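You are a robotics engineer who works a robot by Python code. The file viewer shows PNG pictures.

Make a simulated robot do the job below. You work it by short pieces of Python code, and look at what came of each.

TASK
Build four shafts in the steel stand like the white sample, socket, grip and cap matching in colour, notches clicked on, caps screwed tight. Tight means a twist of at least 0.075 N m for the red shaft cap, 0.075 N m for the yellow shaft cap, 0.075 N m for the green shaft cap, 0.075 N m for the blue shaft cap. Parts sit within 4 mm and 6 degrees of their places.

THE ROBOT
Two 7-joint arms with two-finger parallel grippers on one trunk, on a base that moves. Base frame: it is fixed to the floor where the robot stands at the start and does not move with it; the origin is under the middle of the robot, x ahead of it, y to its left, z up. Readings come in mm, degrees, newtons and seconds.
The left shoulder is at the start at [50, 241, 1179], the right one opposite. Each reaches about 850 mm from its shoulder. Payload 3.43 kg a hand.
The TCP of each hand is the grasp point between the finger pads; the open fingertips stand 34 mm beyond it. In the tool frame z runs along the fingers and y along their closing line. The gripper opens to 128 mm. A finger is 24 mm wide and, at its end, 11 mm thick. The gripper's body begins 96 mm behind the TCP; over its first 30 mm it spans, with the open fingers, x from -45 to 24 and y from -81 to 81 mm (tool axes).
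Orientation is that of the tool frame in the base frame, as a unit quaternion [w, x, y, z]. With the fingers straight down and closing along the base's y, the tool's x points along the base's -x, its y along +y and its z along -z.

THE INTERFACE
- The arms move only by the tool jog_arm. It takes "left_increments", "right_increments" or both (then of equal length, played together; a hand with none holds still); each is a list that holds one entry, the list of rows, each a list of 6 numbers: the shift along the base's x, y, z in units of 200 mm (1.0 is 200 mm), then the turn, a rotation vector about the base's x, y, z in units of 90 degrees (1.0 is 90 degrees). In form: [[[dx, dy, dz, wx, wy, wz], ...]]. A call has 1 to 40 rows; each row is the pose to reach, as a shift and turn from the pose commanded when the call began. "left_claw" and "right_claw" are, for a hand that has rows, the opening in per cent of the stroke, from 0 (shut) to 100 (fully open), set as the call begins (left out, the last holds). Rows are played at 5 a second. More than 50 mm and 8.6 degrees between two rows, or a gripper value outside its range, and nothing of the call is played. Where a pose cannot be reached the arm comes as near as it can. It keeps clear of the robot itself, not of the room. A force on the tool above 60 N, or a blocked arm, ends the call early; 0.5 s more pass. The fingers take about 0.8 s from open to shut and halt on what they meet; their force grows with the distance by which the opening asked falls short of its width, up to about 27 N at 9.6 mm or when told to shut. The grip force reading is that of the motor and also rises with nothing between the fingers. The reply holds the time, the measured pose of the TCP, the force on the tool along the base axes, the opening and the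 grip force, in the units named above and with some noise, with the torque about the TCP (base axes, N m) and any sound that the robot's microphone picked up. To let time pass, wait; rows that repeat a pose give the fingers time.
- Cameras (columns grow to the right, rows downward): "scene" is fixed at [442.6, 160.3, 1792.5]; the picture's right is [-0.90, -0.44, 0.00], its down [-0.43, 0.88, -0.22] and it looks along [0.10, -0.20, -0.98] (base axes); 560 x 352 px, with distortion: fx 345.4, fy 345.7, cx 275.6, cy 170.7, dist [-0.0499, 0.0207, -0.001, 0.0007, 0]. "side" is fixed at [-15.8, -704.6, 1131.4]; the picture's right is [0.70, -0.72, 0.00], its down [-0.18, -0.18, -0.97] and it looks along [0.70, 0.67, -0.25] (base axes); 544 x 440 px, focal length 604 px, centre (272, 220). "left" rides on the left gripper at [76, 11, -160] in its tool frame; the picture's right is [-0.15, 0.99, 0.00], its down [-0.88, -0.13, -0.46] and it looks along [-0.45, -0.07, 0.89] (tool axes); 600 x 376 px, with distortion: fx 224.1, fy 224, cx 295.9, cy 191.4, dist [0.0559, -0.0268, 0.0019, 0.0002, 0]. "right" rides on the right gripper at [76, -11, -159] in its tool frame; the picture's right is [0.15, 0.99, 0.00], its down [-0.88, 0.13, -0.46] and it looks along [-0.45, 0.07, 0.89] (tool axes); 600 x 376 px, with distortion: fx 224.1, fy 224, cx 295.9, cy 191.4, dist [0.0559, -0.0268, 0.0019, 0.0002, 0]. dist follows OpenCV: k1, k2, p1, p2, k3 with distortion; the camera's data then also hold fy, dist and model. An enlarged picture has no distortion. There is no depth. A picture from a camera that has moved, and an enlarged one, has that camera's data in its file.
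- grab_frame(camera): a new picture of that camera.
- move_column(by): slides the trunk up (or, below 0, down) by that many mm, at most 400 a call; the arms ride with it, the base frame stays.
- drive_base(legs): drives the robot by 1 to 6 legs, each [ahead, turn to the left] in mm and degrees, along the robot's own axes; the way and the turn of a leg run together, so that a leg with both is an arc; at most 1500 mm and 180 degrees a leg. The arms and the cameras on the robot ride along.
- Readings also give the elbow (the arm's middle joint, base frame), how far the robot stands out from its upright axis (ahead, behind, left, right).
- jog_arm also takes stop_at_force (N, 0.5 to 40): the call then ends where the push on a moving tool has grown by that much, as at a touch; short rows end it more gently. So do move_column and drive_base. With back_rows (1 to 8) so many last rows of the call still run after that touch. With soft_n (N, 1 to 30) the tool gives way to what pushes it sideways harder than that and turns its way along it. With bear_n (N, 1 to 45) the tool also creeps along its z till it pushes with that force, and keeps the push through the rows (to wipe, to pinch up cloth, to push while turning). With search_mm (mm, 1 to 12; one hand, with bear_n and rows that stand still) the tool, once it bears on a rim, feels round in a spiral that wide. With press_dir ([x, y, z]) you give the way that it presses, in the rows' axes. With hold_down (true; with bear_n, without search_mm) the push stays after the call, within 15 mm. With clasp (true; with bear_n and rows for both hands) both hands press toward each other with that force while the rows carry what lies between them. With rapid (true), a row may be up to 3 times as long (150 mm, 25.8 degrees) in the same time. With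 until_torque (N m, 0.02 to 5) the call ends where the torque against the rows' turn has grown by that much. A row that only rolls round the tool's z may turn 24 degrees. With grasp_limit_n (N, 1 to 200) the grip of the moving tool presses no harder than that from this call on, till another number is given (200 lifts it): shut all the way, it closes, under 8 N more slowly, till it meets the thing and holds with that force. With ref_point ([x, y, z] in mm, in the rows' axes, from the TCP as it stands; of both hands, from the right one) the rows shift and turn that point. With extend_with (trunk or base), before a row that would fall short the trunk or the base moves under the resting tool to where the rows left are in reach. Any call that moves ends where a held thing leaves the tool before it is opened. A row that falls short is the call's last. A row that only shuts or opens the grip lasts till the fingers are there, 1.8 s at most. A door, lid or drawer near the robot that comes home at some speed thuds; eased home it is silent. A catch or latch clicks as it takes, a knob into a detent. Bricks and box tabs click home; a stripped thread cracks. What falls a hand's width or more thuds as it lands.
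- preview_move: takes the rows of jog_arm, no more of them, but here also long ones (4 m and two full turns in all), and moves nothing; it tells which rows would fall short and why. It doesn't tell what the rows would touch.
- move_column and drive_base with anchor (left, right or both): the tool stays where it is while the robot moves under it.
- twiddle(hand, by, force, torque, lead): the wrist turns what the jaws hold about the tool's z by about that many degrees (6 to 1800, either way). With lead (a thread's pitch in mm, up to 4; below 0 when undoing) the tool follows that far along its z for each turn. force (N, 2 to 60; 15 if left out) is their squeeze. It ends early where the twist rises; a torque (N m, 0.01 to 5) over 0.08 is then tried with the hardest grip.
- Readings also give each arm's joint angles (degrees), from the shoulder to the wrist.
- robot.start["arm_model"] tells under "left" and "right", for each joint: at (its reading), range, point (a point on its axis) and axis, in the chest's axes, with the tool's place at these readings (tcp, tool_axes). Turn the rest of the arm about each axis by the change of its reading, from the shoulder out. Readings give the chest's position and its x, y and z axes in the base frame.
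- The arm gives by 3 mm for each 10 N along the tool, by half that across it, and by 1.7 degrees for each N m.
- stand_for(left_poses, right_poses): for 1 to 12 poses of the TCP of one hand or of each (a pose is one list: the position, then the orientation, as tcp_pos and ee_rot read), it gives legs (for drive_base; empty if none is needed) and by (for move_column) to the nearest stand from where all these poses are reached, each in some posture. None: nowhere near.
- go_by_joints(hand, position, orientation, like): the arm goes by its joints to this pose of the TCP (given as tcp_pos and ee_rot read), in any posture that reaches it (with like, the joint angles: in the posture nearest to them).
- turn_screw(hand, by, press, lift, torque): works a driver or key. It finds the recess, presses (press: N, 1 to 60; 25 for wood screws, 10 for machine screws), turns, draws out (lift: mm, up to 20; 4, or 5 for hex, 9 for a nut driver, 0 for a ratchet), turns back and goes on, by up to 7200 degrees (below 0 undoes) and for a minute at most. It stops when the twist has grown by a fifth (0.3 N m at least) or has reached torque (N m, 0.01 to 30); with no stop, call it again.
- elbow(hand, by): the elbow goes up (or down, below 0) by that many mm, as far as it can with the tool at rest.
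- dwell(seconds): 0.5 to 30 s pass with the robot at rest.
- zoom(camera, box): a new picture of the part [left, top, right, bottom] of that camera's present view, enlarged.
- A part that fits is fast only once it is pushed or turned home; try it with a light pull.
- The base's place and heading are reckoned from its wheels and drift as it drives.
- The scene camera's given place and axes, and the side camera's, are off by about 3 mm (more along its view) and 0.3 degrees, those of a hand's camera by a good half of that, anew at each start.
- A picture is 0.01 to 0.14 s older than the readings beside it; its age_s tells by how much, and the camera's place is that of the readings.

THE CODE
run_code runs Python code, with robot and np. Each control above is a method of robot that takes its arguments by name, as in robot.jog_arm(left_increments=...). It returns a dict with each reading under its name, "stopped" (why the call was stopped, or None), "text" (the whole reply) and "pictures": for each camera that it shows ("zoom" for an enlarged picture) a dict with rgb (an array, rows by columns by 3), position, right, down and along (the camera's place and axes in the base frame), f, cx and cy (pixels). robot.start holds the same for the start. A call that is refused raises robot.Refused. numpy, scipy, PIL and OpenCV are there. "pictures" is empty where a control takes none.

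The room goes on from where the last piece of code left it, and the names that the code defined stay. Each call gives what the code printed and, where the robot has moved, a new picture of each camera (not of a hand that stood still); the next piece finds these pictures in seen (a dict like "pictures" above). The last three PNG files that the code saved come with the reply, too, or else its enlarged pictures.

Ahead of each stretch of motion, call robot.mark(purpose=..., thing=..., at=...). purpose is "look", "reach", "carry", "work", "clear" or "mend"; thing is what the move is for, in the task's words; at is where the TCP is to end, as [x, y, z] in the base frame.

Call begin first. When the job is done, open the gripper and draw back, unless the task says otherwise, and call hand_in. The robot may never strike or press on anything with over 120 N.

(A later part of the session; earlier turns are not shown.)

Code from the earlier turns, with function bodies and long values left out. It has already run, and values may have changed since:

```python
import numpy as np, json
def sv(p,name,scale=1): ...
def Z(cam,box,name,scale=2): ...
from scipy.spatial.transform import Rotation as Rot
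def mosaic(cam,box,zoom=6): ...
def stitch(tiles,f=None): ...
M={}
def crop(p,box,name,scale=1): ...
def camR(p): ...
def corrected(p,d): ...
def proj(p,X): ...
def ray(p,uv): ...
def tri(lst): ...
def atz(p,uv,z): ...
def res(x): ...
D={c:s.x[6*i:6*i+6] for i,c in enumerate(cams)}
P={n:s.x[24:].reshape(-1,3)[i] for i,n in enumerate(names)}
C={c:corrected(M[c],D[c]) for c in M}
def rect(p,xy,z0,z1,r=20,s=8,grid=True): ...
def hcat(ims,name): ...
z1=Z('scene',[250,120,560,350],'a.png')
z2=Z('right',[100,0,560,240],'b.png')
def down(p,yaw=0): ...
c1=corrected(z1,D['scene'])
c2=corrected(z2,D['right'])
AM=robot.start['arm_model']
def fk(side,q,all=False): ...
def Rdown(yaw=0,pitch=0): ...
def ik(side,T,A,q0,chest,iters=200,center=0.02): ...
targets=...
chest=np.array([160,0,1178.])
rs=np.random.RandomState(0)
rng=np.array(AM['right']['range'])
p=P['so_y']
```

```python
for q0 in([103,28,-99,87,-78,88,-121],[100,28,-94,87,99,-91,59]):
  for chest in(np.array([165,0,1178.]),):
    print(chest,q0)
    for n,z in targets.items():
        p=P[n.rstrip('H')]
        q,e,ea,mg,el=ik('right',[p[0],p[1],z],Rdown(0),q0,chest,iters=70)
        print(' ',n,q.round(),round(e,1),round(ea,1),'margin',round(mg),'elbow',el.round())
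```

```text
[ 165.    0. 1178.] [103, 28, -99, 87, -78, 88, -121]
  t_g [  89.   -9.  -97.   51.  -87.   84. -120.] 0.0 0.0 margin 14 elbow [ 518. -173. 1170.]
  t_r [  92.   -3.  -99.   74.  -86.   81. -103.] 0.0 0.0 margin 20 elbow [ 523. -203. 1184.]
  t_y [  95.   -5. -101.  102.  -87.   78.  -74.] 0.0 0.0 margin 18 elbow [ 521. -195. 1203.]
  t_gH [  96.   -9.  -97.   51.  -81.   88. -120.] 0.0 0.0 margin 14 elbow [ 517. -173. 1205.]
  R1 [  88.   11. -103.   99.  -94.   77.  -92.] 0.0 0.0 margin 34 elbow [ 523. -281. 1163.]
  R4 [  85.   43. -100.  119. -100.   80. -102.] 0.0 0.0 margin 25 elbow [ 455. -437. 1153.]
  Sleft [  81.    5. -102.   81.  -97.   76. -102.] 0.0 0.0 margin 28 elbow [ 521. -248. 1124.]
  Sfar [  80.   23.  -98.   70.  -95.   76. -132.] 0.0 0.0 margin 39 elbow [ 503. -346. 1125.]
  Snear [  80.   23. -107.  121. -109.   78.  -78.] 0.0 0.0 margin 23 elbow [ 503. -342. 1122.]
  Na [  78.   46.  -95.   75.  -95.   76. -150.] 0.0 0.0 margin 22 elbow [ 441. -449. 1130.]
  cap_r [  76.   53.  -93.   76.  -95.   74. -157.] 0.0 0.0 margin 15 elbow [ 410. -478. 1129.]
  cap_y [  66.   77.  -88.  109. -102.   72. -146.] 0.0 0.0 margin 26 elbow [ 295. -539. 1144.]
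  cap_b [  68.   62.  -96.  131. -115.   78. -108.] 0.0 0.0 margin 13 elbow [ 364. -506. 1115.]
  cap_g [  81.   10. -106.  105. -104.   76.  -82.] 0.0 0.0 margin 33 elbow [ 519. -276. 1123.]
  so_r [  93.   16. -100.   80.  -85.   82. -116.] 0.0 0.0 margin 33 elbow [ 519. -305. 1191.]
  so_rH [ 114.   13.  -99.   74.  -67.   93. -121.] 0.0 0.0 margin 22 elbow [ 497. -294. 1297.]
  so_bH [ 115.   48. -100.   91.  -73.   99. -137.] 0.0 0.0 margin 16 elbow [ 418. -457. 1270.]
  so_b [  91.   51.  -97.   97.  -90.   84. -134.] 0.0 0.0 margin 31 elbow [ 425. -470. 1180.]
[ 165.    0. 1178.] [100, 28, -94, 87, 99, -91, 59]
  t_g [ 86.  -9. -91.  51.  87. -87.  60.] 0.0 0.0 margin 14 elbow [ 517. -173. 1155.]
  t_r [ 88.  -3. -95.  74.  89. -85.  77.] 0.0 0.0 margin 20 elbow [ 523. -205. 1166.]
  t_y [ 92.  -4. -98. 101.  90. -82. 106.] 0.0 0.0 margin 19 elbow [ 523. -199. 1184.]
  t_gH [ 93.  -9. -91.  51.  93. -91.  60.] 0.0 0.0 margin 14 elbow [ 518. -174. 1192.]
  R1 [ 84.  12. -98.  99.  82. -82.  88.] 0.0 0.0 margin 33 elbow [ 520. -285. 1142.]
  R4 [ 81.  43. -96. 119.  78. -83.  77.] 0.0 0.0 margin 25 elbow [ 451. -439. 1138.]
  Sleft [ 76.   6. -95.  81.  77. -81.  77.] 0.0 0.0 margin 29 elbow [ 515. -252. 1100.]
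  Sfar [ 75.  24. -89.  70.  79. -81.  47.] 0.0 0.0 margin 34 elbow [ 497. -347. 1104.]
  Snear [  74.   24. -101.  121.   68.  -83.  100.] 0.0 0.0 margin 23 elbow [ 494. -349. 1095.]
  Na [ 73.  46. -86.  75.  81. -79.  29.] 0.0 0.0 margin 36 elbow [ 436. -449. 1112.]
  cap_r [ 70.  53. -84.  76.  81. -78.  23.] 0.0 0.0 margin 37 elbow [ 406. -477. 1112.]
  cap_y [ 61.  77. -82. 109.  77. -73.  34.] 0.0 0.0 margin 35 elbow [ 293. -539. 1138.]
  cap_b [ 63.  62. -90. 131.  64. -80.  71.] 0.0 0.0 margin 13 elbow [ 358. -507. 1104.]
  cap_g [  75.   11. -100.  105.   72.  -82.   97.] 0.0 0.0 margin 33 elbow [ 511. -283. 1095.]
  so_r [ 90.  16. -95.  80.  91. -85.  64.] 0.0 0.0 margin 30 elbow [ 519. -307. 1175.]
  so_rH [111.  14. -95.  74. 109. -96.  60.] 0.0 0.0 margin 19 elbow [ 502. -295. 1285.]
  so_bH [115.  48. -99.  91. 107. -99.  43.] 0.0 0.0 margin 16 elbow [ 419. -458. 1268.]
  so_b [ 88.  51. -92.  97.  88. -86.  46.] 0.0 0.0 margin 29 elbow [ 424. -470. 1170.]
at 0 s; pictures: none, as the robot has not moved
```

```python
def q2R(q): return Rot.from_quat([q[1],q[2],q[3],q[0]]).as_matrix()
def R2q(R):
    q=Rot.from_matrix(R).as_quat(); return [float(q[3]),float(q[0]),float(q[1]),float(q[2])]
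chest0=np.array([0,0,1178.])
qa=np.array(AM['right']['at'])
qb,e,ea,mg,el=ik('right',[451,81,1075],Rdown(0),[103,0,-99,75,-78,88,-105],chest0,iters=70); print(qb.round(),e,mg)
for s in np.linspace(0,1,11):
    t,a,pts,_=fk('right',qa+(qb-qa)*s,True); print((t+chest0).round(),a[:,2].round(2),'elbow',(pts[3]+chest0).round())
# left park pose
def Rtool(zdir,xhint):
    z=np.array(zdir,float);z/=np.linalg.norm(z);x=np.array(xhint,float);x-=z*(x@z);x/=np.linalg.norm(x);return np.array([x,np.cross(z,x),z]).T
for nm,T,A in [('camtop',[290,300,1000],Rtool([0.45,-0.89,-0.05],[0,0,1])),('cambelow',[300,300,1020],Rtool([0.45*.7,-0.89*.7,-0.7],[0,0,-1])),('camside',[300,300,1040],Rtool([0.1,-0.9,-0.4],[-1,0,0]))]:
    q,e,ea,mg,el=ik('left',T,A,AM['left']['at'],chest0,iters=100); print(nm,q.round(),round(e),round(ea),round(mg),el.round(),'turn',np.degrees(np.linalg.norm(Rot.from_matrix(A@Rdown().T).as_rotvec())).round())
```

```text
[ 113.   -5.  -97.   67.  -65.   91. -110.] 1.530555893832145e-13 18.172158784410932
[ 299. -221. 1062.] [ 0.  0. -1.] elbow [ 133. -456. 1386.]
[ 341. -268. 1094.] [ 0.12  0.19 -0.97] elbow [  81. -506. 1338.]
[ 368. -305. 1104.] [ 0.21  0.39 -0.9 ] elbow [  56. -538. 1269.]
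[ 393. -316. 1095.] [ 0.25  0.57 -0.78] elbow [  65. -551. 1195.]
[ 423. -290. 1079.] [ 0.21  0.72 -0.66] elbow [ 105. -544. 1133.]
[ 451. -229. 1070.] [ 0.09  0.82 -0.57] elbow [ 167. -517. 1095.]
[ 467. -146. 1070.] [-0.07  0.83 -0.56] elbow [ 238. -472. 1090.]
[ 465.  -59. 1075.] [-0.22  0.74 -0.63] elbow [ 301. -413. 1117.]
[ 452.   14. 1076.] [-0.29  0.56 -0.78] elbow [ 343. -344. 1170.]
[ 443.   61. 1071.] [-0.22  0.3  -0.93] elbow [ 354. -270. 1235.]
[ 451.   81. 1075.] [-0.  0. -1.] elbow [ 333. -195. 1297.]
camtop [ 126.  135. -137.  119.  148.  -68.   87.] 0 0 10 [-112.  469. 1043.] turn 135.0
cambelow [ 94. 115. -91. 135. 124. -62. -51.] 0 0 9 [ -64.  530. 1170.] turn 76.0
camside [ 100.  107. -106.  116.  151.  -74.   -0.] 0 0 13 [ -22.  543. 1159.] turn 66.0
at 0 s; pictures: none, as the robot has not moved
```

```python
ST=dict(robot.start); LOG=[]
def upd(r):
    global ST
    ST=r; LOG.append({k:v for k,v in r.items() if k!='pictures'}); return r
def pose(h='right'): return np.array(ST[h+'_tcp_pos'],float), q2R(ST[h+'_ee_rot'])
def brief(r,h='right'):
    p=np.array(r[h+'_tcp_pos']);R=q2R(r[h+'_ee_rot']); rv=np.degrees(Rot.from_matrix(R@Rdown().T).as_euler('xyz'))
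    print('t',r['clock'],'pos',p,'rpy',rv.round(2),'F',r[h+'_wrist_force'],'T',r[h+'_ft_torque'],'w',r[h+'_gripper_width'],r[h+'_grasp_force'],'stop',r['stopped'])
    extra=[l for l in r['text'].split('\n') if not l.startswith(('clock','left_','right_','trunk travel','robot x','stands out','chest'))]
    if extra: print('   ',' | '.join(extra))
def curve(pts,rad):
    pts=[np.array(p,float) for p in pts]; out=[pts[0]]; idx=[0]
    for i in range(1,len(pts)-1):
        a,b,c=pts[i-1],pts[i],pts[i+1]; la,lc=np.linalg.norm(b-a),np.linalg.norm(c-b)
        r=rad[i-1] if np.ndim(rad) else rad
        ra=min(r,la*(1 if i==1 else .5)); rc=min(r,lc*(1 if i==len(pts)-2 else .5))
        p0=b+(a-b)*ra/max(la,1e-9); p1=b+(c-b)*rc/max(lc,1e-9)
        for k,t in enumerate(np.linspace(0,1,21)):
            out.append((1-t)**2*p0+2*t*(1-t)*b+t*t*p1)
            if k==10: idx.append(len(out)-1)
    out.append(pts[-1]); idx.append(len(out)-1); out=np.array(out)
    s=np.r_[0,np.cumsum(np.linalg.norm(np.diff(out,axis=0),axis=1))]
    return out,s,s[idx]
def plan(p0,R0,wps,R1=None,rad=40,vmax=42,acc=14,v0=None,v1=None,turn=(0,1),wmax=7.5):
    """rows (absolute poses) along a rounded path; the turn runs between two fractions of the way"""
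    out,s,_=curve([p0]+list(wps),rad); L=s[-1]
    if R1 is None: R1=R0
    rv=Rot.from_matrix(R1@R0.T).as_rotvec(); ang=np.degrees(np.linalg.norm(rv))
    u=np.linspace(0,1,801); f=np.clip((u-turn[0])/(turn[1]-turn[0]),0,1); f=f*f*(3-2*f)*0.6+0.4*f
    X=np.array([np.interp(u*L,s,out[:,k]) for k in range(3)]).T
    ds=np.maximum(np.linalg.norm(np.diff(X,axis=0),axis=1),np.diff(f)*ang*vmax/wmax)+1e-9
    S=np.r_[0,np.cumsum(ds)]; Sm=(S[1:]+S[:-1])/2
    v=np.minimum(vmax,np.minimum(np.sqrt(2*(v0 or acc)*Sm+1),np.sqrt(2*(v1 or acc*0.7)*(S[-1]-Sm)+1)))
    t=np.r_[0,np.cumsum(ds/v)]; n=max(1,int(np.ceil(t[-1])))
    uu=np.interp(np.arange(1,n+1)/n*t[-1],t,u)
    return [(np.array([np.interp(a,u,X[:,k]) for k in range(3)]),Rot.from_rotvec(rv*np.interp(a,u,f)).as_matrix()@R0) for a in uu]
def rows(path,p0,R0):
    return [[float(v) for v in np.r_[(p-p0)/200,np.degrees(Rot.from_matrix(R@R0.T).as_rotvec())/90]] for p,R in path]
def play(path,h='right',claw=None,preview=False,quiet=False,**kw):
    p0,R0=pose(h); a={h+'_increments':[rows(path,p0,R0)]}
    if preview: return robot.preview_move(**a)['text']
    if claw is not None: a[h+'_claw']=float(np.clip(claw/128*100,0,100))
    r=upd(robot.jog_arm(**a,**kw))
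    if not quiet: brief(r,h)
    return r
pL,RL=pose('left')
TL=np.array([290,275,1030.]); AL=Rtool([0.15,-0.85,-0.5],[-1,0,0])
pathL=plan(pL,RL,[[370,190,1085],TL],AL,rad=120)
print(len(pathL),play(pathL,'left',preview=True))
```

```text
12 every row is in reach
at 0 s; pictures: scene, side
```

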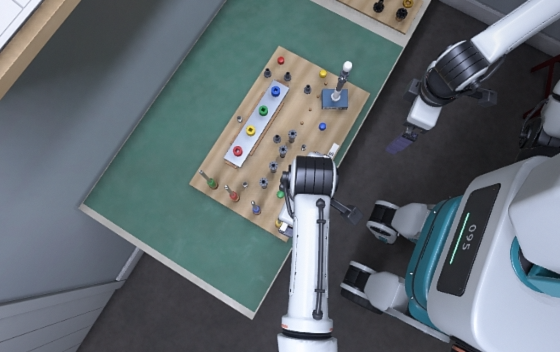

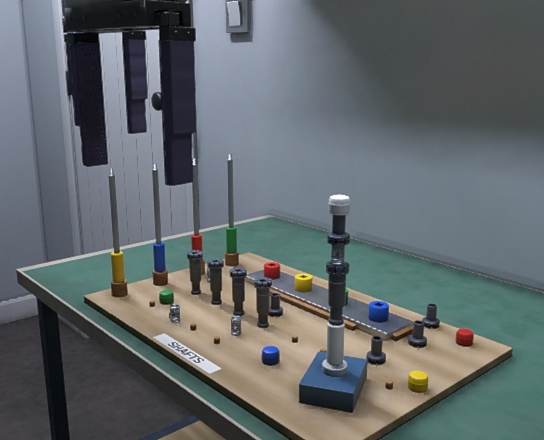

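```python
robot.mark(purpose="clear",thing="left hand out of the way of the shafts",at=TL.tolist())
r=play(pathL,'left'); print(r['left_joint angles'],r['left_elbow'],r['chest position'],r['right_tcp_pos'],r['stands out'])
```

```text
t 2.8 pos [ 288.1  275.4 1031.1] rpy [-60.22  -4.58   7.43] F [-0.1, 0.4, -0.2] T [-0.01, 0.03, 0.03] w 127.7 0.1 stop None
    left joints allow a turn about the tool's z of: [200.0, -170.0]
[110.7, 112.3, -111.6, 126.1, 139.2, -69.8, 10.2] [-41.2, 537.0, 1136.3] [-0.1, -0.3, 1178.2] [298.2, -221.7, 1061.8] [346.0, 280.0, 595.0, 527.0]
at 3 s; pictures: scene, left, side
```

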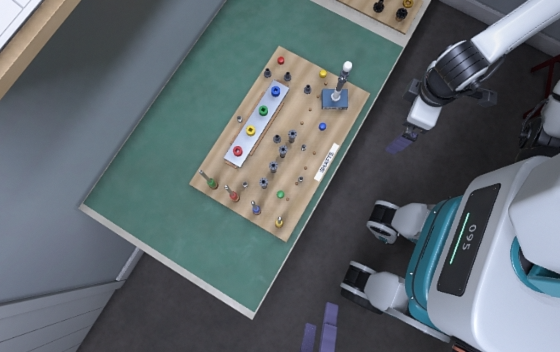

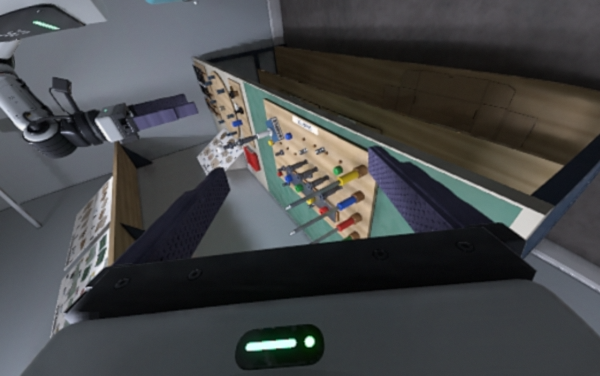

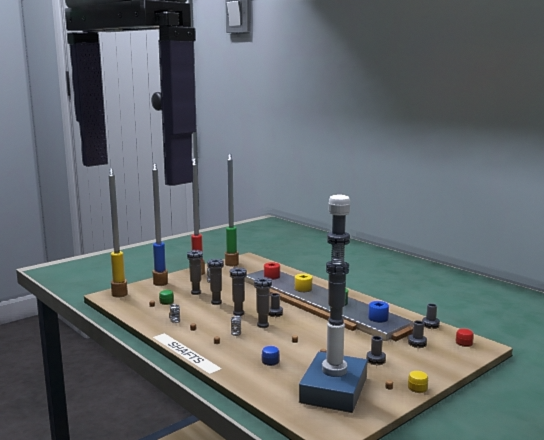

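```python
M['scene2']=stitch(mosaic('scene',[185,40,375,245]))
M['left2']=stitch(mosaic('left',[250,95,385,250]))
zg=stitch(mosaic('left',[0,60,210,175]))
sv(M['left2'],'a.png',1.4); sv(zg,'b.png')
zs=Z('left',[260,0,600,260],'c.png')
```

```text
at 3 s; pictures: a.png, b.png, c.png
```

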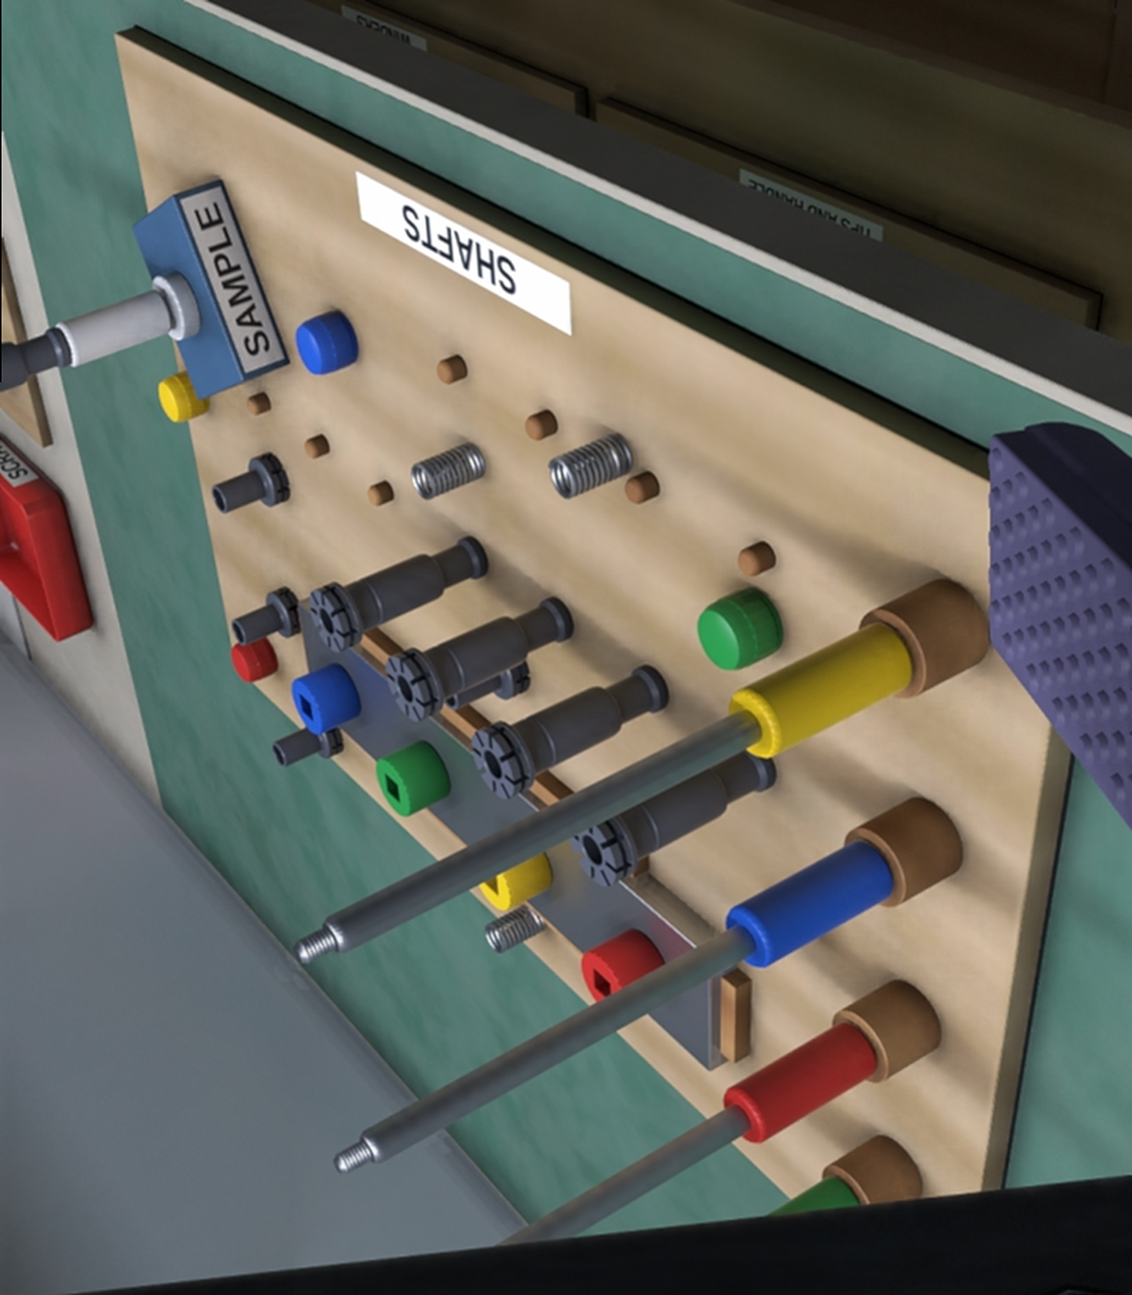

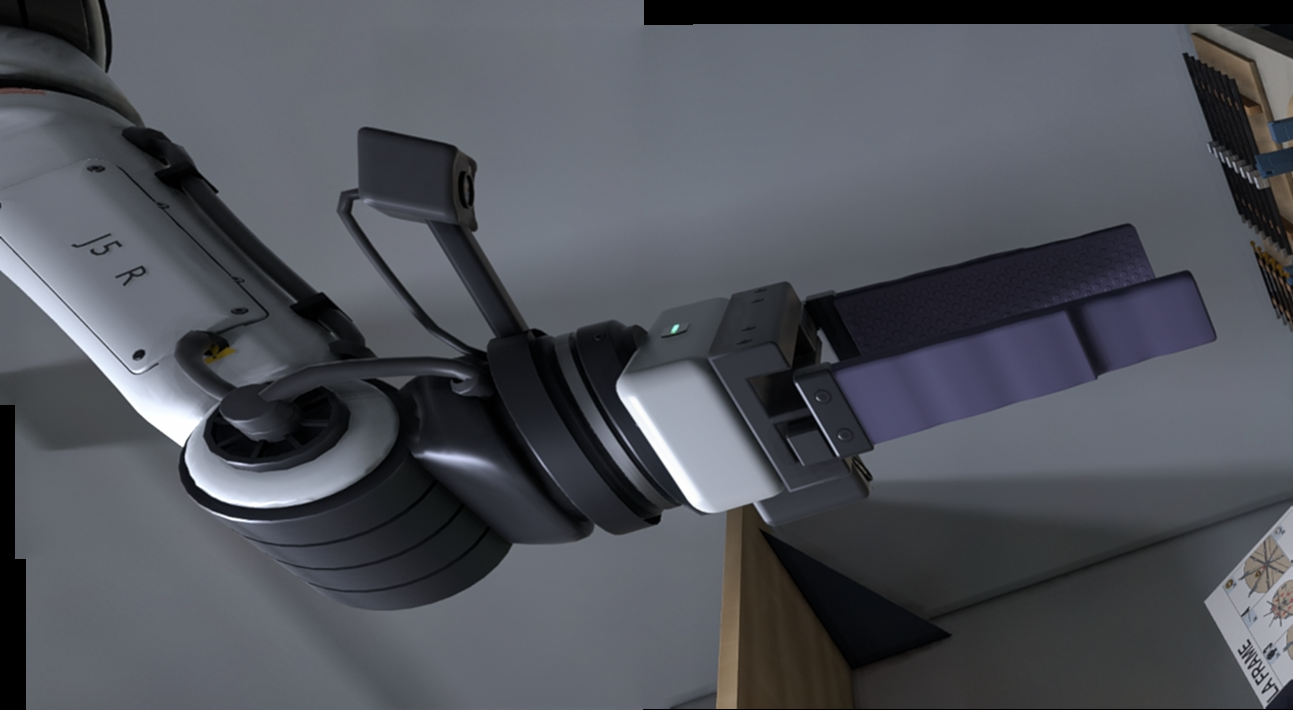

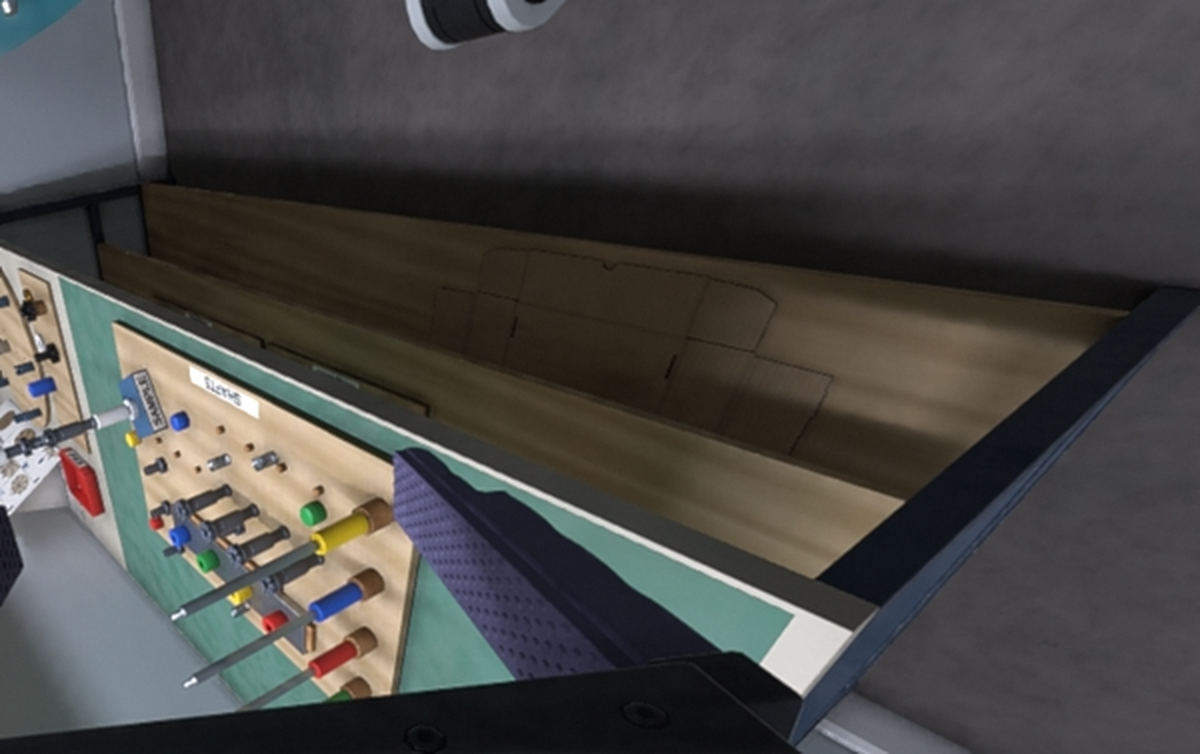

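```python
M['left2']['tool']=pose('left'); M['left']['tool']=(np.array(robot.start['left_tcp_pos']),q2R(robot.start['left_ee_rot'])); M['right']['tool']=(np.array(robot.start['right_tcp_pos']),q2R(robot.start['right_ee_rot']))
YAW=-4.6
qb,e,ea,mg,el=ik('right',[451,81,1060],Rdown(YAW),[103,0,-99,75,-78,88,-105],chest0,iters=70); print(qb.round(),e,mg)
robot.mark(purpose="reach",thing="red shaft",at=[451,81,1060])
r=upd(robot.go_by_joints(hand='right',position=[451,81,1060],orientation=R2q(Rdown(YAW)),like=[float(v) for v in qb])); brief(r)
print(r['right_joint angles'],r['right_elbow'],r['chest position'],r['left_tcp_pos'])
```

```text
[ 112.   -5.  -98.   68.  -67.   90. -104.] 4.565202517656249e-13 18.48818909525942
Traceback (most recent call last):
  File "code20", line 6, in <module>
    r=upd(robot.go_by_joints(hand='right',position=[451,81,1060],orientation=R2q(Rdown(YAW)),like=[float(v) for v in qb])); brief(r)
          ~~~~~~~~~~~~~~~~~~^^^^^^^^^^^^^^^^^^^^^^^^^^^^^^^^^^^^^^^^^^^^^^^^^^^^^^^^^^^^^^^^^^^^^^^^^^^^^^^^^^^^^^^^^^^^^
Refused: it found no way there; nothing moved
at 3 s; pictures: scene, side
```

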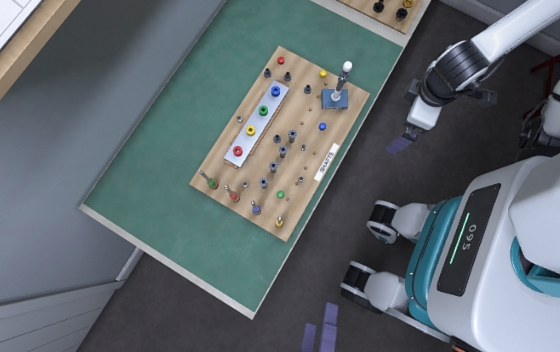

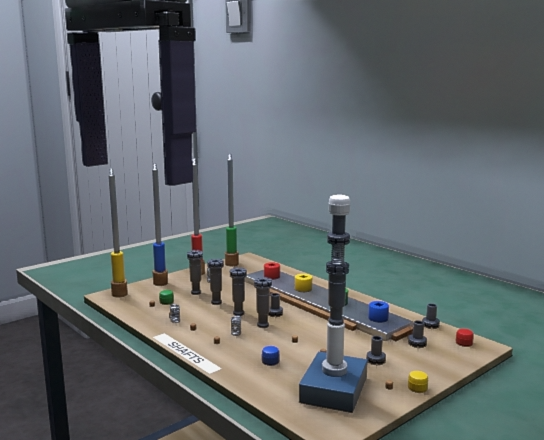

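```python
p0,R0=pose()
for T in([451,81,1060],[526,75,915],[526,75,1010],[451,81,915],[302,93,915],[302,93,1010],[441,32,815],[506,-46,1085],[506,-46,915],[551,-143,815]):
    print(T,'|',robot.preview_move(right_increments=[rows([(np.array(T,float),Rdown(YAW))],p0,R0)])['text'].replace('\n',' '),'|',robot.stand_for(right_poses=[down(T,YAW)])['text'].replace('\n',' '))
```

```text
[451, 81, 1060] | right hand would fall short: row 1 (row 1: joint 1, 2 at its end (1 is at the shoulder); short by 204.0 mm and 3.0 degrees; another posture of the arm reaches the last pose; with extend_with the robot looks for a place from which the rows are in reach) | legs: [[75.0, 0.0]] by: 0.0
[526, 75, 915] | right hand would fall short: row 1 (row 1: joint 1, 2 at its end (1 is at the shoulder); short by 249.0 mm and 3.0 degrees; another posture of the arm reaches the last pose; with extend_with the robot looks for a place from which the rows are in reach) | legs: [[0.0, 45.0], [106.1, 0.0], [0.0, -45.0]] by: 0.0
[526, 75, 1010] | right hand would fall short: row 1 (row 1: joint 1, 2 at its end (1 is at the shoulder); short by 232.0 mm and 3.0 degrees; another posture of the arm reaches the last pose; with extend_with the robot looks for a place from which the rows are in reach) | legs: [[0.0, 45.0], [106.1, 0.0], [0.0, -45.0]] by: 0.0
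[451, 81, 915] | right hand would fall short: row 1 (row 1: joint 1, 2 at its end (1 is at the shoulder); short by 224.0 mm and 3.0 degrees; another posture of the arm reaches the last pose; with extend_with the robot looks for a place from which the rows are in reach) | legs: [[0.0, -90.0], [-75.0, 0.0], [0.0, 90.0]] by: 0.0
[302, 93, 915] | right hand would fall short: row 1 (row 1: joint 1, 2 at its end (1 is at the shoulder); short by 211.0 mm and 3.0 degrees; another posture of the arm reaches the last pose; with extend_with the robot looks for a place from which the rows are in reach) | legs: [] by: 0.0
[302, 93, 1010] | right hand would fall short: row 1 (row 1: joint 1, 2 at its end (1 is at the shoulder); short by 191.0 mm and 3.0 degrees; another posture of the arm reaches the last pose; with extend_with the robot looks for a place from which the rows are in reach) | legs: [] by: 0.0
[441, 32, 815] | right hand would fall short: row 1 (row 1: joint 1, 2 at its end (1 is at the shoulder); short by 218.0 mm and 2.0 degrees; another posture of the arm reaches the last pose; with extend_with the robot looks for a place from which the rows are in reach) | legs: [] by: 0.0
[506, -46, 1085] | right hand would fall short: row 1 (row 1: joint 1, 2 at its end (1 is at the shoulder); short by 116.0 mm and 2.0 degrees; another posture of the arm reaches the last pose; with extend_with the robot looks for a place from which the rows are in reach) | legs: [[75.0, 0.0]] by: 0.0
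[506, -46, 915] | right hand would fall short: row 1 (row 1: joint 1, 2 at its end (1 is at the shoulder); short by 137.0 mm and 2.0 degrees; another posture of the arm reaches the last pose; with extend_with the robot looks for a place from which the rows are in reach) | legs: [[75.0, 0.0]] by: 0.0
[551, -143, 815] | right hand would fall short: row 1 (row 1: joint 1, 2 at its end (1 is at the shoulder); short by 137.0 mm and 2.0 degrees; another posture of the arm reaches the last pose; with extend_with the robot looks for a place from which the rows are in reach) | legs: [[75.0, 0.0]] by: 0.0
at 3 s; pictures: scene, side
```

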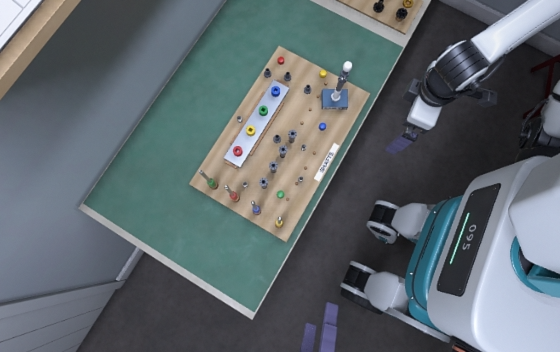

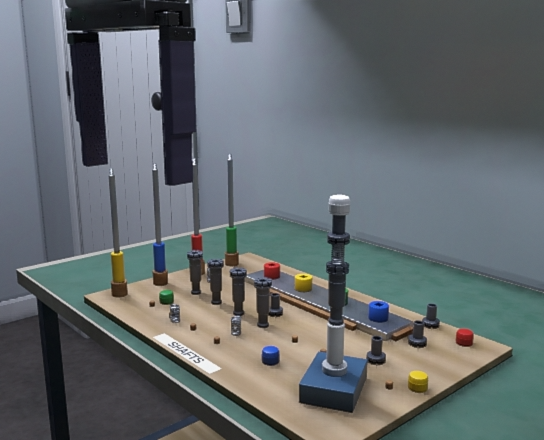

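```python
def boxpts(x,y,z,n=8):
    g=[np.linspace(a,b,max(2,int((b-a)/n)+1)) for a,b in(x,y,z)]
    X=np.stack(np.meshgrid(*g,indexing='ij'),-1)
    m=np.zeros(X.shape[:3],bool); m[[0,-1]]=True; m[:,[0,-1]]=True; m[:,:,[0,-1]]=True
    return X[m]
def grip_pts(w):
    L=[]
    for s in(1,-1):
        for z,t in(((0,34),11),((-96,0),17)):
            b=boxpts((-12,12),(w/2,w/2+t),z,6); b[:,1]*=s; L.append(b)
    hw=max(60,w/2+17)
    L+=[boxpts((-45,24),(-hw,hw),(-126,-96)),boxpts((-45,30),(-60,60),(-140,-126)),boxpts((-40,40),(-40,40),(-200,-140),12),boxpts((30,115),(-35,15),(-205,-150),10)]
    return np.vstack(L)
# obstacles: name -> (x,y,[(z0,z1,r)...])
OB={'sample':(472.2,-331.7,[(773,997,13),(773,798,50)])}
for c in 'ybrg': OB['shaft_'+c]=(*P['t_'+c][:2],[(773,977,5),(773,845,10),(773,797,13)]); OB['so_'+c]=(*P['so_'+c][:2],[(773,807,14)]); OB['cap_'+c]=(*P['cap_'+c][:2],[(773,792,11)])
for n in('R1','R2','R3','R4'): OB[n]=(*P[n][:2],[(773,842,12.5)])
for n in('Na','Nb','Nc','Nd'): OB[n]=(*P[n][:2],[(773,805,7),(773,783,12)])
for n in('Sfar','Sleft','Smid','Snear'): OB[n]=(*P[n][:2],[(773,798,7)])
def clear(X,skip=()):
    best=(1e9,None)
    for n,(x,y,cs) in OB.items():
        if n in skip: continue
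        d=np.hypot(X[:,0]-x,X[:,1]-y)
        if d.min()>160: continue
        for z0,z1,r in cs:
            a=d-r;b=X[:,2]-z1
            v=np.where((a<0)&(b<0),np.maximum(a,b),np.hypot(np.maximum(a,0),np.maximum(b,0))).min()
            if v<best[0]: best=(round(float(v),1),n)
    return best
G=grip_pts(128); qa=np.array(ST['right_joint angles'])
CAND=[]
for T in([451,81,1060],[400,0,1100],[340,-60,1100],[300,-60,1100],[300,-120,1100],[330,-150,1100],[298,-222,1100]):
    qb,e,ea,mg,el=ik('right',T,Rdown(YAW),[103,20,-99,100,-78,88,-105],chest0,iters=70)
    cl=[];dev=[];zz=[]
    for s in np.linspace(0,1,21):
        t,a=fk('right',qa+(qb-qa)*s); t=t+chest0; cl.append(clear(t+G@a.T)); zz.append(t[2])
        u=np.array(T)-p0; k=np.clip((t-p0)@u/(u@u),0,1); dev.append(np.linalg.norm(t-p0-k*u))
    print(T,qb.round(),round(mg),min(cl,key=lambda c:c[0]),round(max(dev)),round(min(zz))); CAND.append((T,qb))
```

```text
[451, 81, 1060] [ 112.   -5.  -98.   68.  -67.   90. -104.] 18 (42.9, 'sample') 143 1057
[400, 0, 1100] [120.  12. -97.  92. -61.  89. -98.] 26 (98.8, 'shaft_y') 105 1062
[340, -60, 1100] [123.  26. -95. 111. -59.  89. -91.] 26 (139.6, 'sample') 79 1062
[300, -60, 1100] [124.  26. -92. 118. -57.  87. -85.] 26 (153.1, 'sample') 70 1062
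[300, -120, 1100] [124.  38. -92. 124. -57.  91. -90.] 20 (154.5, 'sample') 70 1062
[330, -150, 1100] [124.  43. -95. 121. -60.  93. -97.] 22 (153.7, 'sample') 79 1062
[298, -222, 1100] [ 124.   59.  -92.  130.  -59.  100. -103.] 14 (154.5, 'sample') 80 1062
at 3 s; pictures: none, as the robot has not moved
```

```python
for T,qb in CAND[1:5]:
    robot.mark(purpose="reach",thing="red shaft",at=T)
    try:
        r=upd(robot.go_by_joints(hand='right',position=T,orientation=R2q(Rdown(YAW)),like=[float(v) for v in qb])); brief(r)
        print(r['right_joint angles'],r['right_elbow'],r['chest position'],r['left_tcp_pos']); break
    except robot.Refused as e: print(T,e)
```

```text
[400, 0, 1100] it found no way there; nothing moved
[340, -60, 1100] it found no way there; nothing moved
[300, -60, 1100] it found no way there; nothing moved
[300, -120, 1100] it found no way there; nothing moved
at 3 s; pictures: scene, side
```

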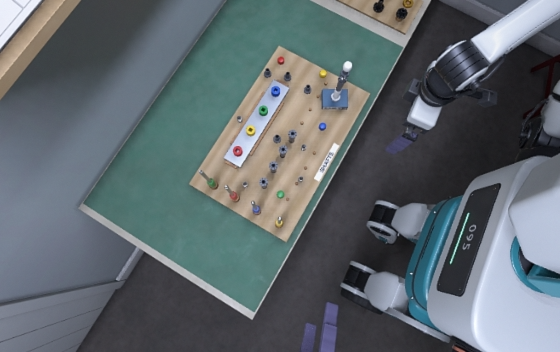

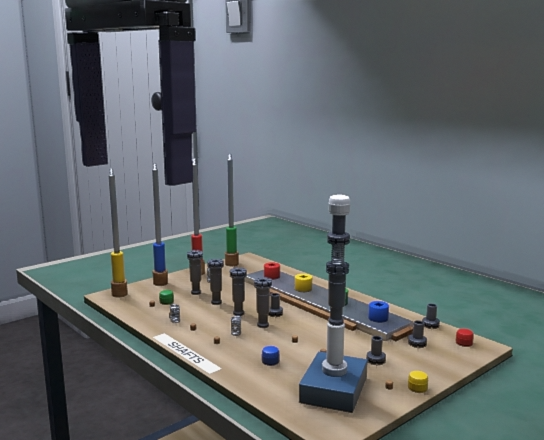

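```python
def ik_fix(side,T,A,q0,chest,j,val,iters=60):
    q=np.array(q0,float); q[j]=val; T=np.array(T)-chest; keep=[i for i in range(7) if i!=j]
    for it in range(iters):
        t,a,pts,axs=fk(side,q,True)
        e=np.r_[(T-t)/300,Rot.from_matrix(A@a.T).as_rotvec()]
        if np.linalg.norm(e)<1e-6: break
        J=np.vstack([np.cross(axs,t-pts).T/300,axs.T])[:,keep]
        dq=J.T@np.linalg.solve(J@J.T+1e-5*np.eye(6),e); n=np.abs(dq).max()
        if n>.2: dq*=.2/n
        q[keep]+=np.degrees(dq)
    return q,np.linalg.norm(e)
def joint_check(T,qb):
    cl=[];dev=[];zz=[]
    for s in np.linspace(0,1,15):
        t,a=fk('right',qa+(qb-qa)*s); t=t+chest0; cl.append(clear(t+G@a.T)[0]); zz.append(t[2])
        u=np.array(T)-p0; k=np.clip((t-p0)@u/(u@u),0,1); dev.append(np.linalg.norm(t-p0-k*u))
    return min(cl),max(dev),min(zz)
done=False
for T in([400,0,1075],[340,-60,1065],[380,-120,1065],[330,-200,1062]):
    for yaw in(YAW,-40):
        for q3 in(-75,-110,-55):
            qb,e=ik_fix('right',T,Rdown(yaw),[110,25,-90,110,-65,88,-95],chest0,2,q3)
            mg=np.min(np.minimum(qb-rng[:,0],rng[:,1]-qb)); cl,dev,zz=joint_check(T,qb)
            if e>1e-3 or mg<5 or cl<70: print('skip',T,yaw,qb.round(),round(mg),cl); continue
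            robot.mark(purpose="reach",thing="red shaft",at=T)
            try:
                r=upd(robot.go_by_joints(hand='right',position=T,orientation=R2q(Rdown(yaw)),like=[float(v) for v in qb])); brief(r)
                print(T,yaw,qb.round(),r['right_joint angles'],r['right_elbow'],r['chest position'],r['left_tcp_pos']); done=True; break
            except robot.Refused as ex: print(T,yaw,qb.round(),cl,round(dev),round(zz),ex)
        if done: break
    if done: break
```

```text
[400, 0, 1075] -4.6 [ 98.  12. -75.  94. -81. 106. -91.] 77.1 113 1054 it found no way there; nothing moved
[400, 0, 1075] -4.6 [ 128.   10. -110.   94.  -53.   78. -103.] 77.1 95 1062 it found no way there; nothing moved
skip [400, 0, 1075] -4.6 [ 81.   4. -55.  94. -98. 125. -90.] -10 70.7
[400, 0, 1075] -40 [ 98.  12. -75.  94. -81. 106. -55.] 71.1 113 1054 it found no way there; nothing moved
[400, 0, 1075] -40 [ 128.   10. -110.   94.  -53.   78.  -67.] 71.1 95 1062 it found no way there; nothing moved
skip [400, 0, 1075] -40 [ 81.   4. -55.  94. -98. 125. -55.] -10 63.3
[340, -60, 1065] -4.6 [ 99.  24. -75. 115. -75. 103. -82.] 132.7 82 1059 it found no way there; nothing moved
[340, -60, 1065] -4.6 [ 132.   23. -110.  115.  -55.   75.  -96.] 136.7 70 1062 it found no way there; nothing moved
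skip [340, -60, 1065] -4.6 [ 80.  16. -55. 115. -86. 123. -79.] -8 122.7
[340, -60, 1065] -40 [ 99.  24. -75. 115. -75. 103. -47.] 125.8 82 1059 it found no way there; nothing moved
[340, -60, 1065] -40 [ 132.   23. -110.  115.  -55.   75.  -60.] 127.4 70 1062 it found no way there; nothing moved
skip [340, -60, 1065] -40 [ 80.  16. -55. 115. -86. 123. -43.] -8 109.9
t 7.2 pos [ 378.5 -120.2 1065.5] rpy [ 0.   -0.11 -4.81] F [0.2, -0.1, -0.3] T [-0.01, -0.01, 0.02] w 128.1 0.0 stop None
[380, -120, 1065] -4.6 [ 97.  35. -75. 112. -77. 105. -95.] [96.1, 34.2, -73.3, 112.6, -77.3, 106.5, -94.3] [313.8, -401.9, 1210.1] [-0.8, -1.1, 1176.5] [288.5, 275.1, 1031.0]
at 7 s; pictures: scene, right, side
```

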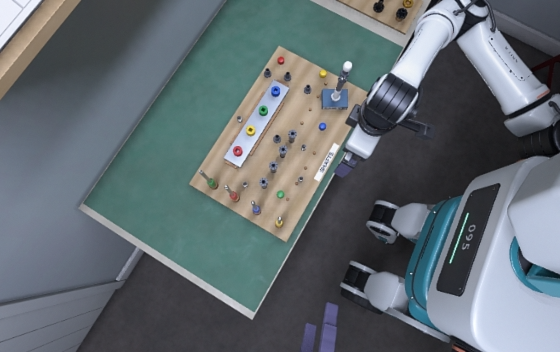

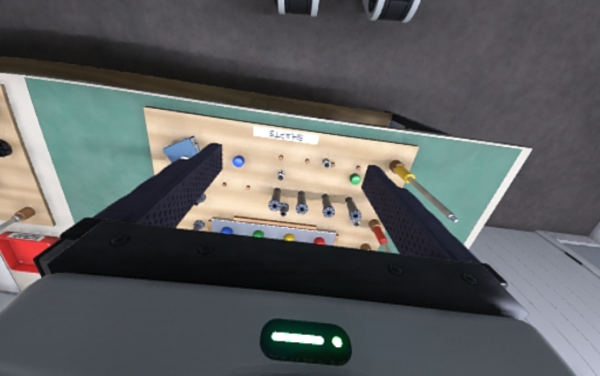

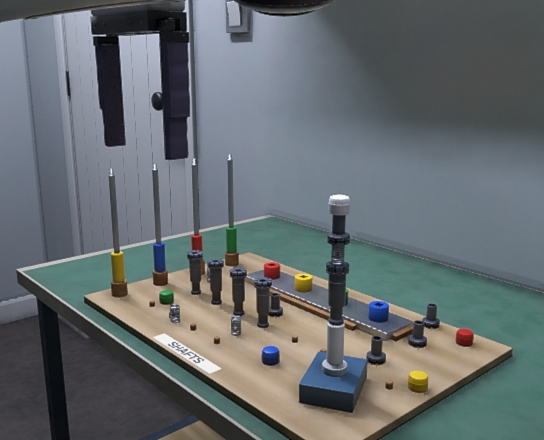

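```python
M['right2']=stitch(mosaic('right',[140,100,470,260])); M['right2']['tool']=pose()
p0,R0=pose()
def prev(Ts,yaw=YAW,off=(160,0,0)):
    path=[(np.array(T,float)-off,Rdown(yaw)) for T in Ts]
    return robot.preview_move(right_increments=[rows(path,p0,R0)])['text'].replace('\n',' ')
for n,zs in [('t_r',(1040,915,965)),('t_g',(1040,915,965)),('t_y',(1040,915,965)),('t_b',(1040,915)),('R1',(1000,860)),('R4',(1000,860)),('Sleft',(900,812)),('Snear',(900,812)),('Sfar',(900,812)),('Na',(900,818)),('cap_r',(900,810)),('cap_y',(1040,810)),('cap_b',(1040,810)),('cap_g',(900,810)),('so_r',(1085,925)),('so_b',(1085,925))]:
    print(n,prev([[P[n][0],P[n][1],z] for z in zs]))
```

```text
t_r every row is in reach
t_g every row is in reach
t_y every row is in reach
t_b every row is in reach
R1 every row is in reach
R4 every row is in reach
Sleft every row is in reach
Snear every row is in reach
Sfar every row is in reach
Na every row is in reach
cap_r every row is in reach
cap_y every row is in reach
cap_b every row is in reach
cap_g every row is in reach
so_r every row is in reach
so_b every row is in reach
at 7 s; pictures: scene, side, 170_zoom.png, 171_zoom.png, 172_zoom.png
```

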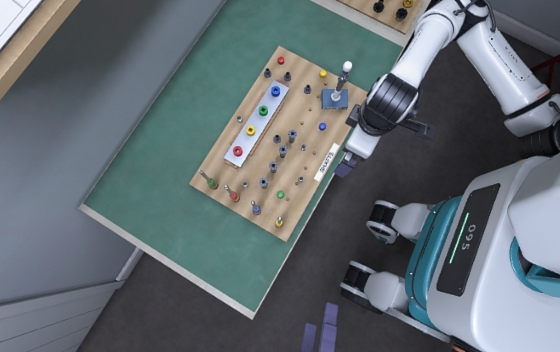

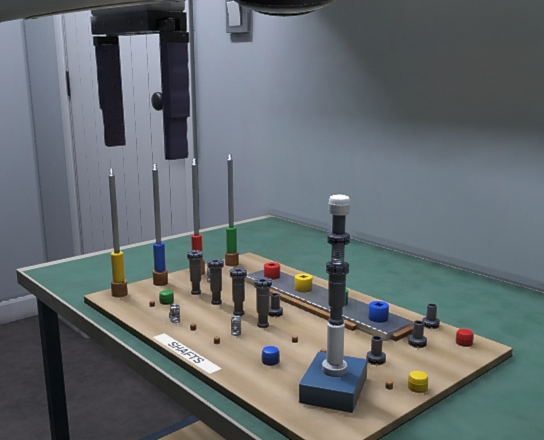

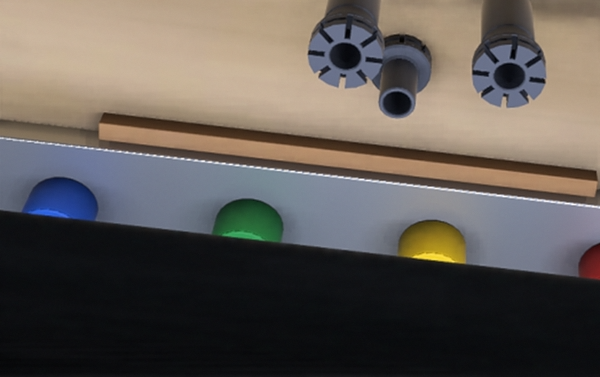

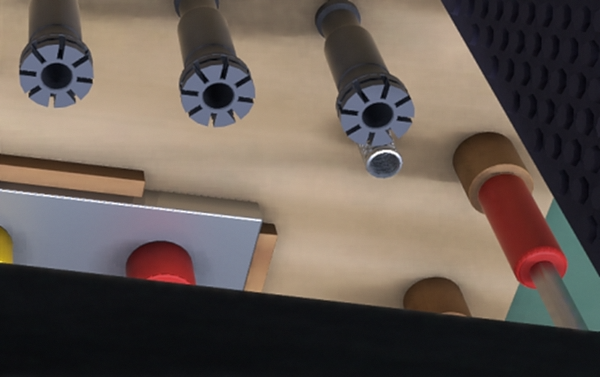

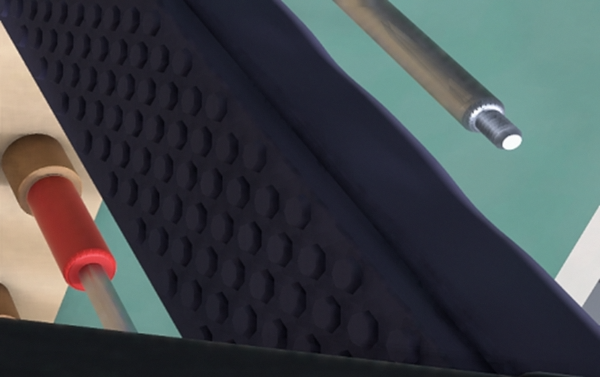

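```python
robot.mark(purpose="reach",thing="red shaft",at=[538,-120,1065])
r=upd(robot.drive_base(legs=[[160,0]])); brief(r)
print(r['robot x, y, heading'],r['right_joint angles'],r['right_elbow'],r['chest position'],r['chest axes'],r['left_tcp_pos'])
M['right3']=stitch(mosaic('right',[110,60,490,260])); M['right3']['tool']=pose()
M['left3']=stitch(mosaic('left',[200,20,400,260])); M['left3']['tool']=pose('left')
sv(M['right3'],'a.png',0.7); sv(M['left3'],'b.png')
```

```text
t 12.9 pos [ 506.5 -120.6 1065.4] rpy [ 0.12 -0.11 -4.81] F [0.3, 0.7, 0.6] T [-0.01, -0.01, -0.01] w 128.1 0.1 stop stopped in leg 1: the robot was blocked (the scanner: something stands in the base's way); the commanded pose is now the measured one
    stops so far: 1 | stopped in leg 1: the robot was blocked (the scanner: something stands in the base's way); the commanded pose is now the measured one
[127.5, 3.7, -0.1] [96.1, 34.3, -73.2, 112.6, -77.3, 106.5, -94.3] [440.2, -400.2, 1212.5] [126.7, 0.3, 1177.5] [[1.0, -0.0013, 0.0], [0.0013, 1.0, 0.0], [0.0, 0.0, 1.0]] [416.8, 274.1, 1030.3]
at 13 s; pictures: scene, right, left, side, a.png, b.png
```

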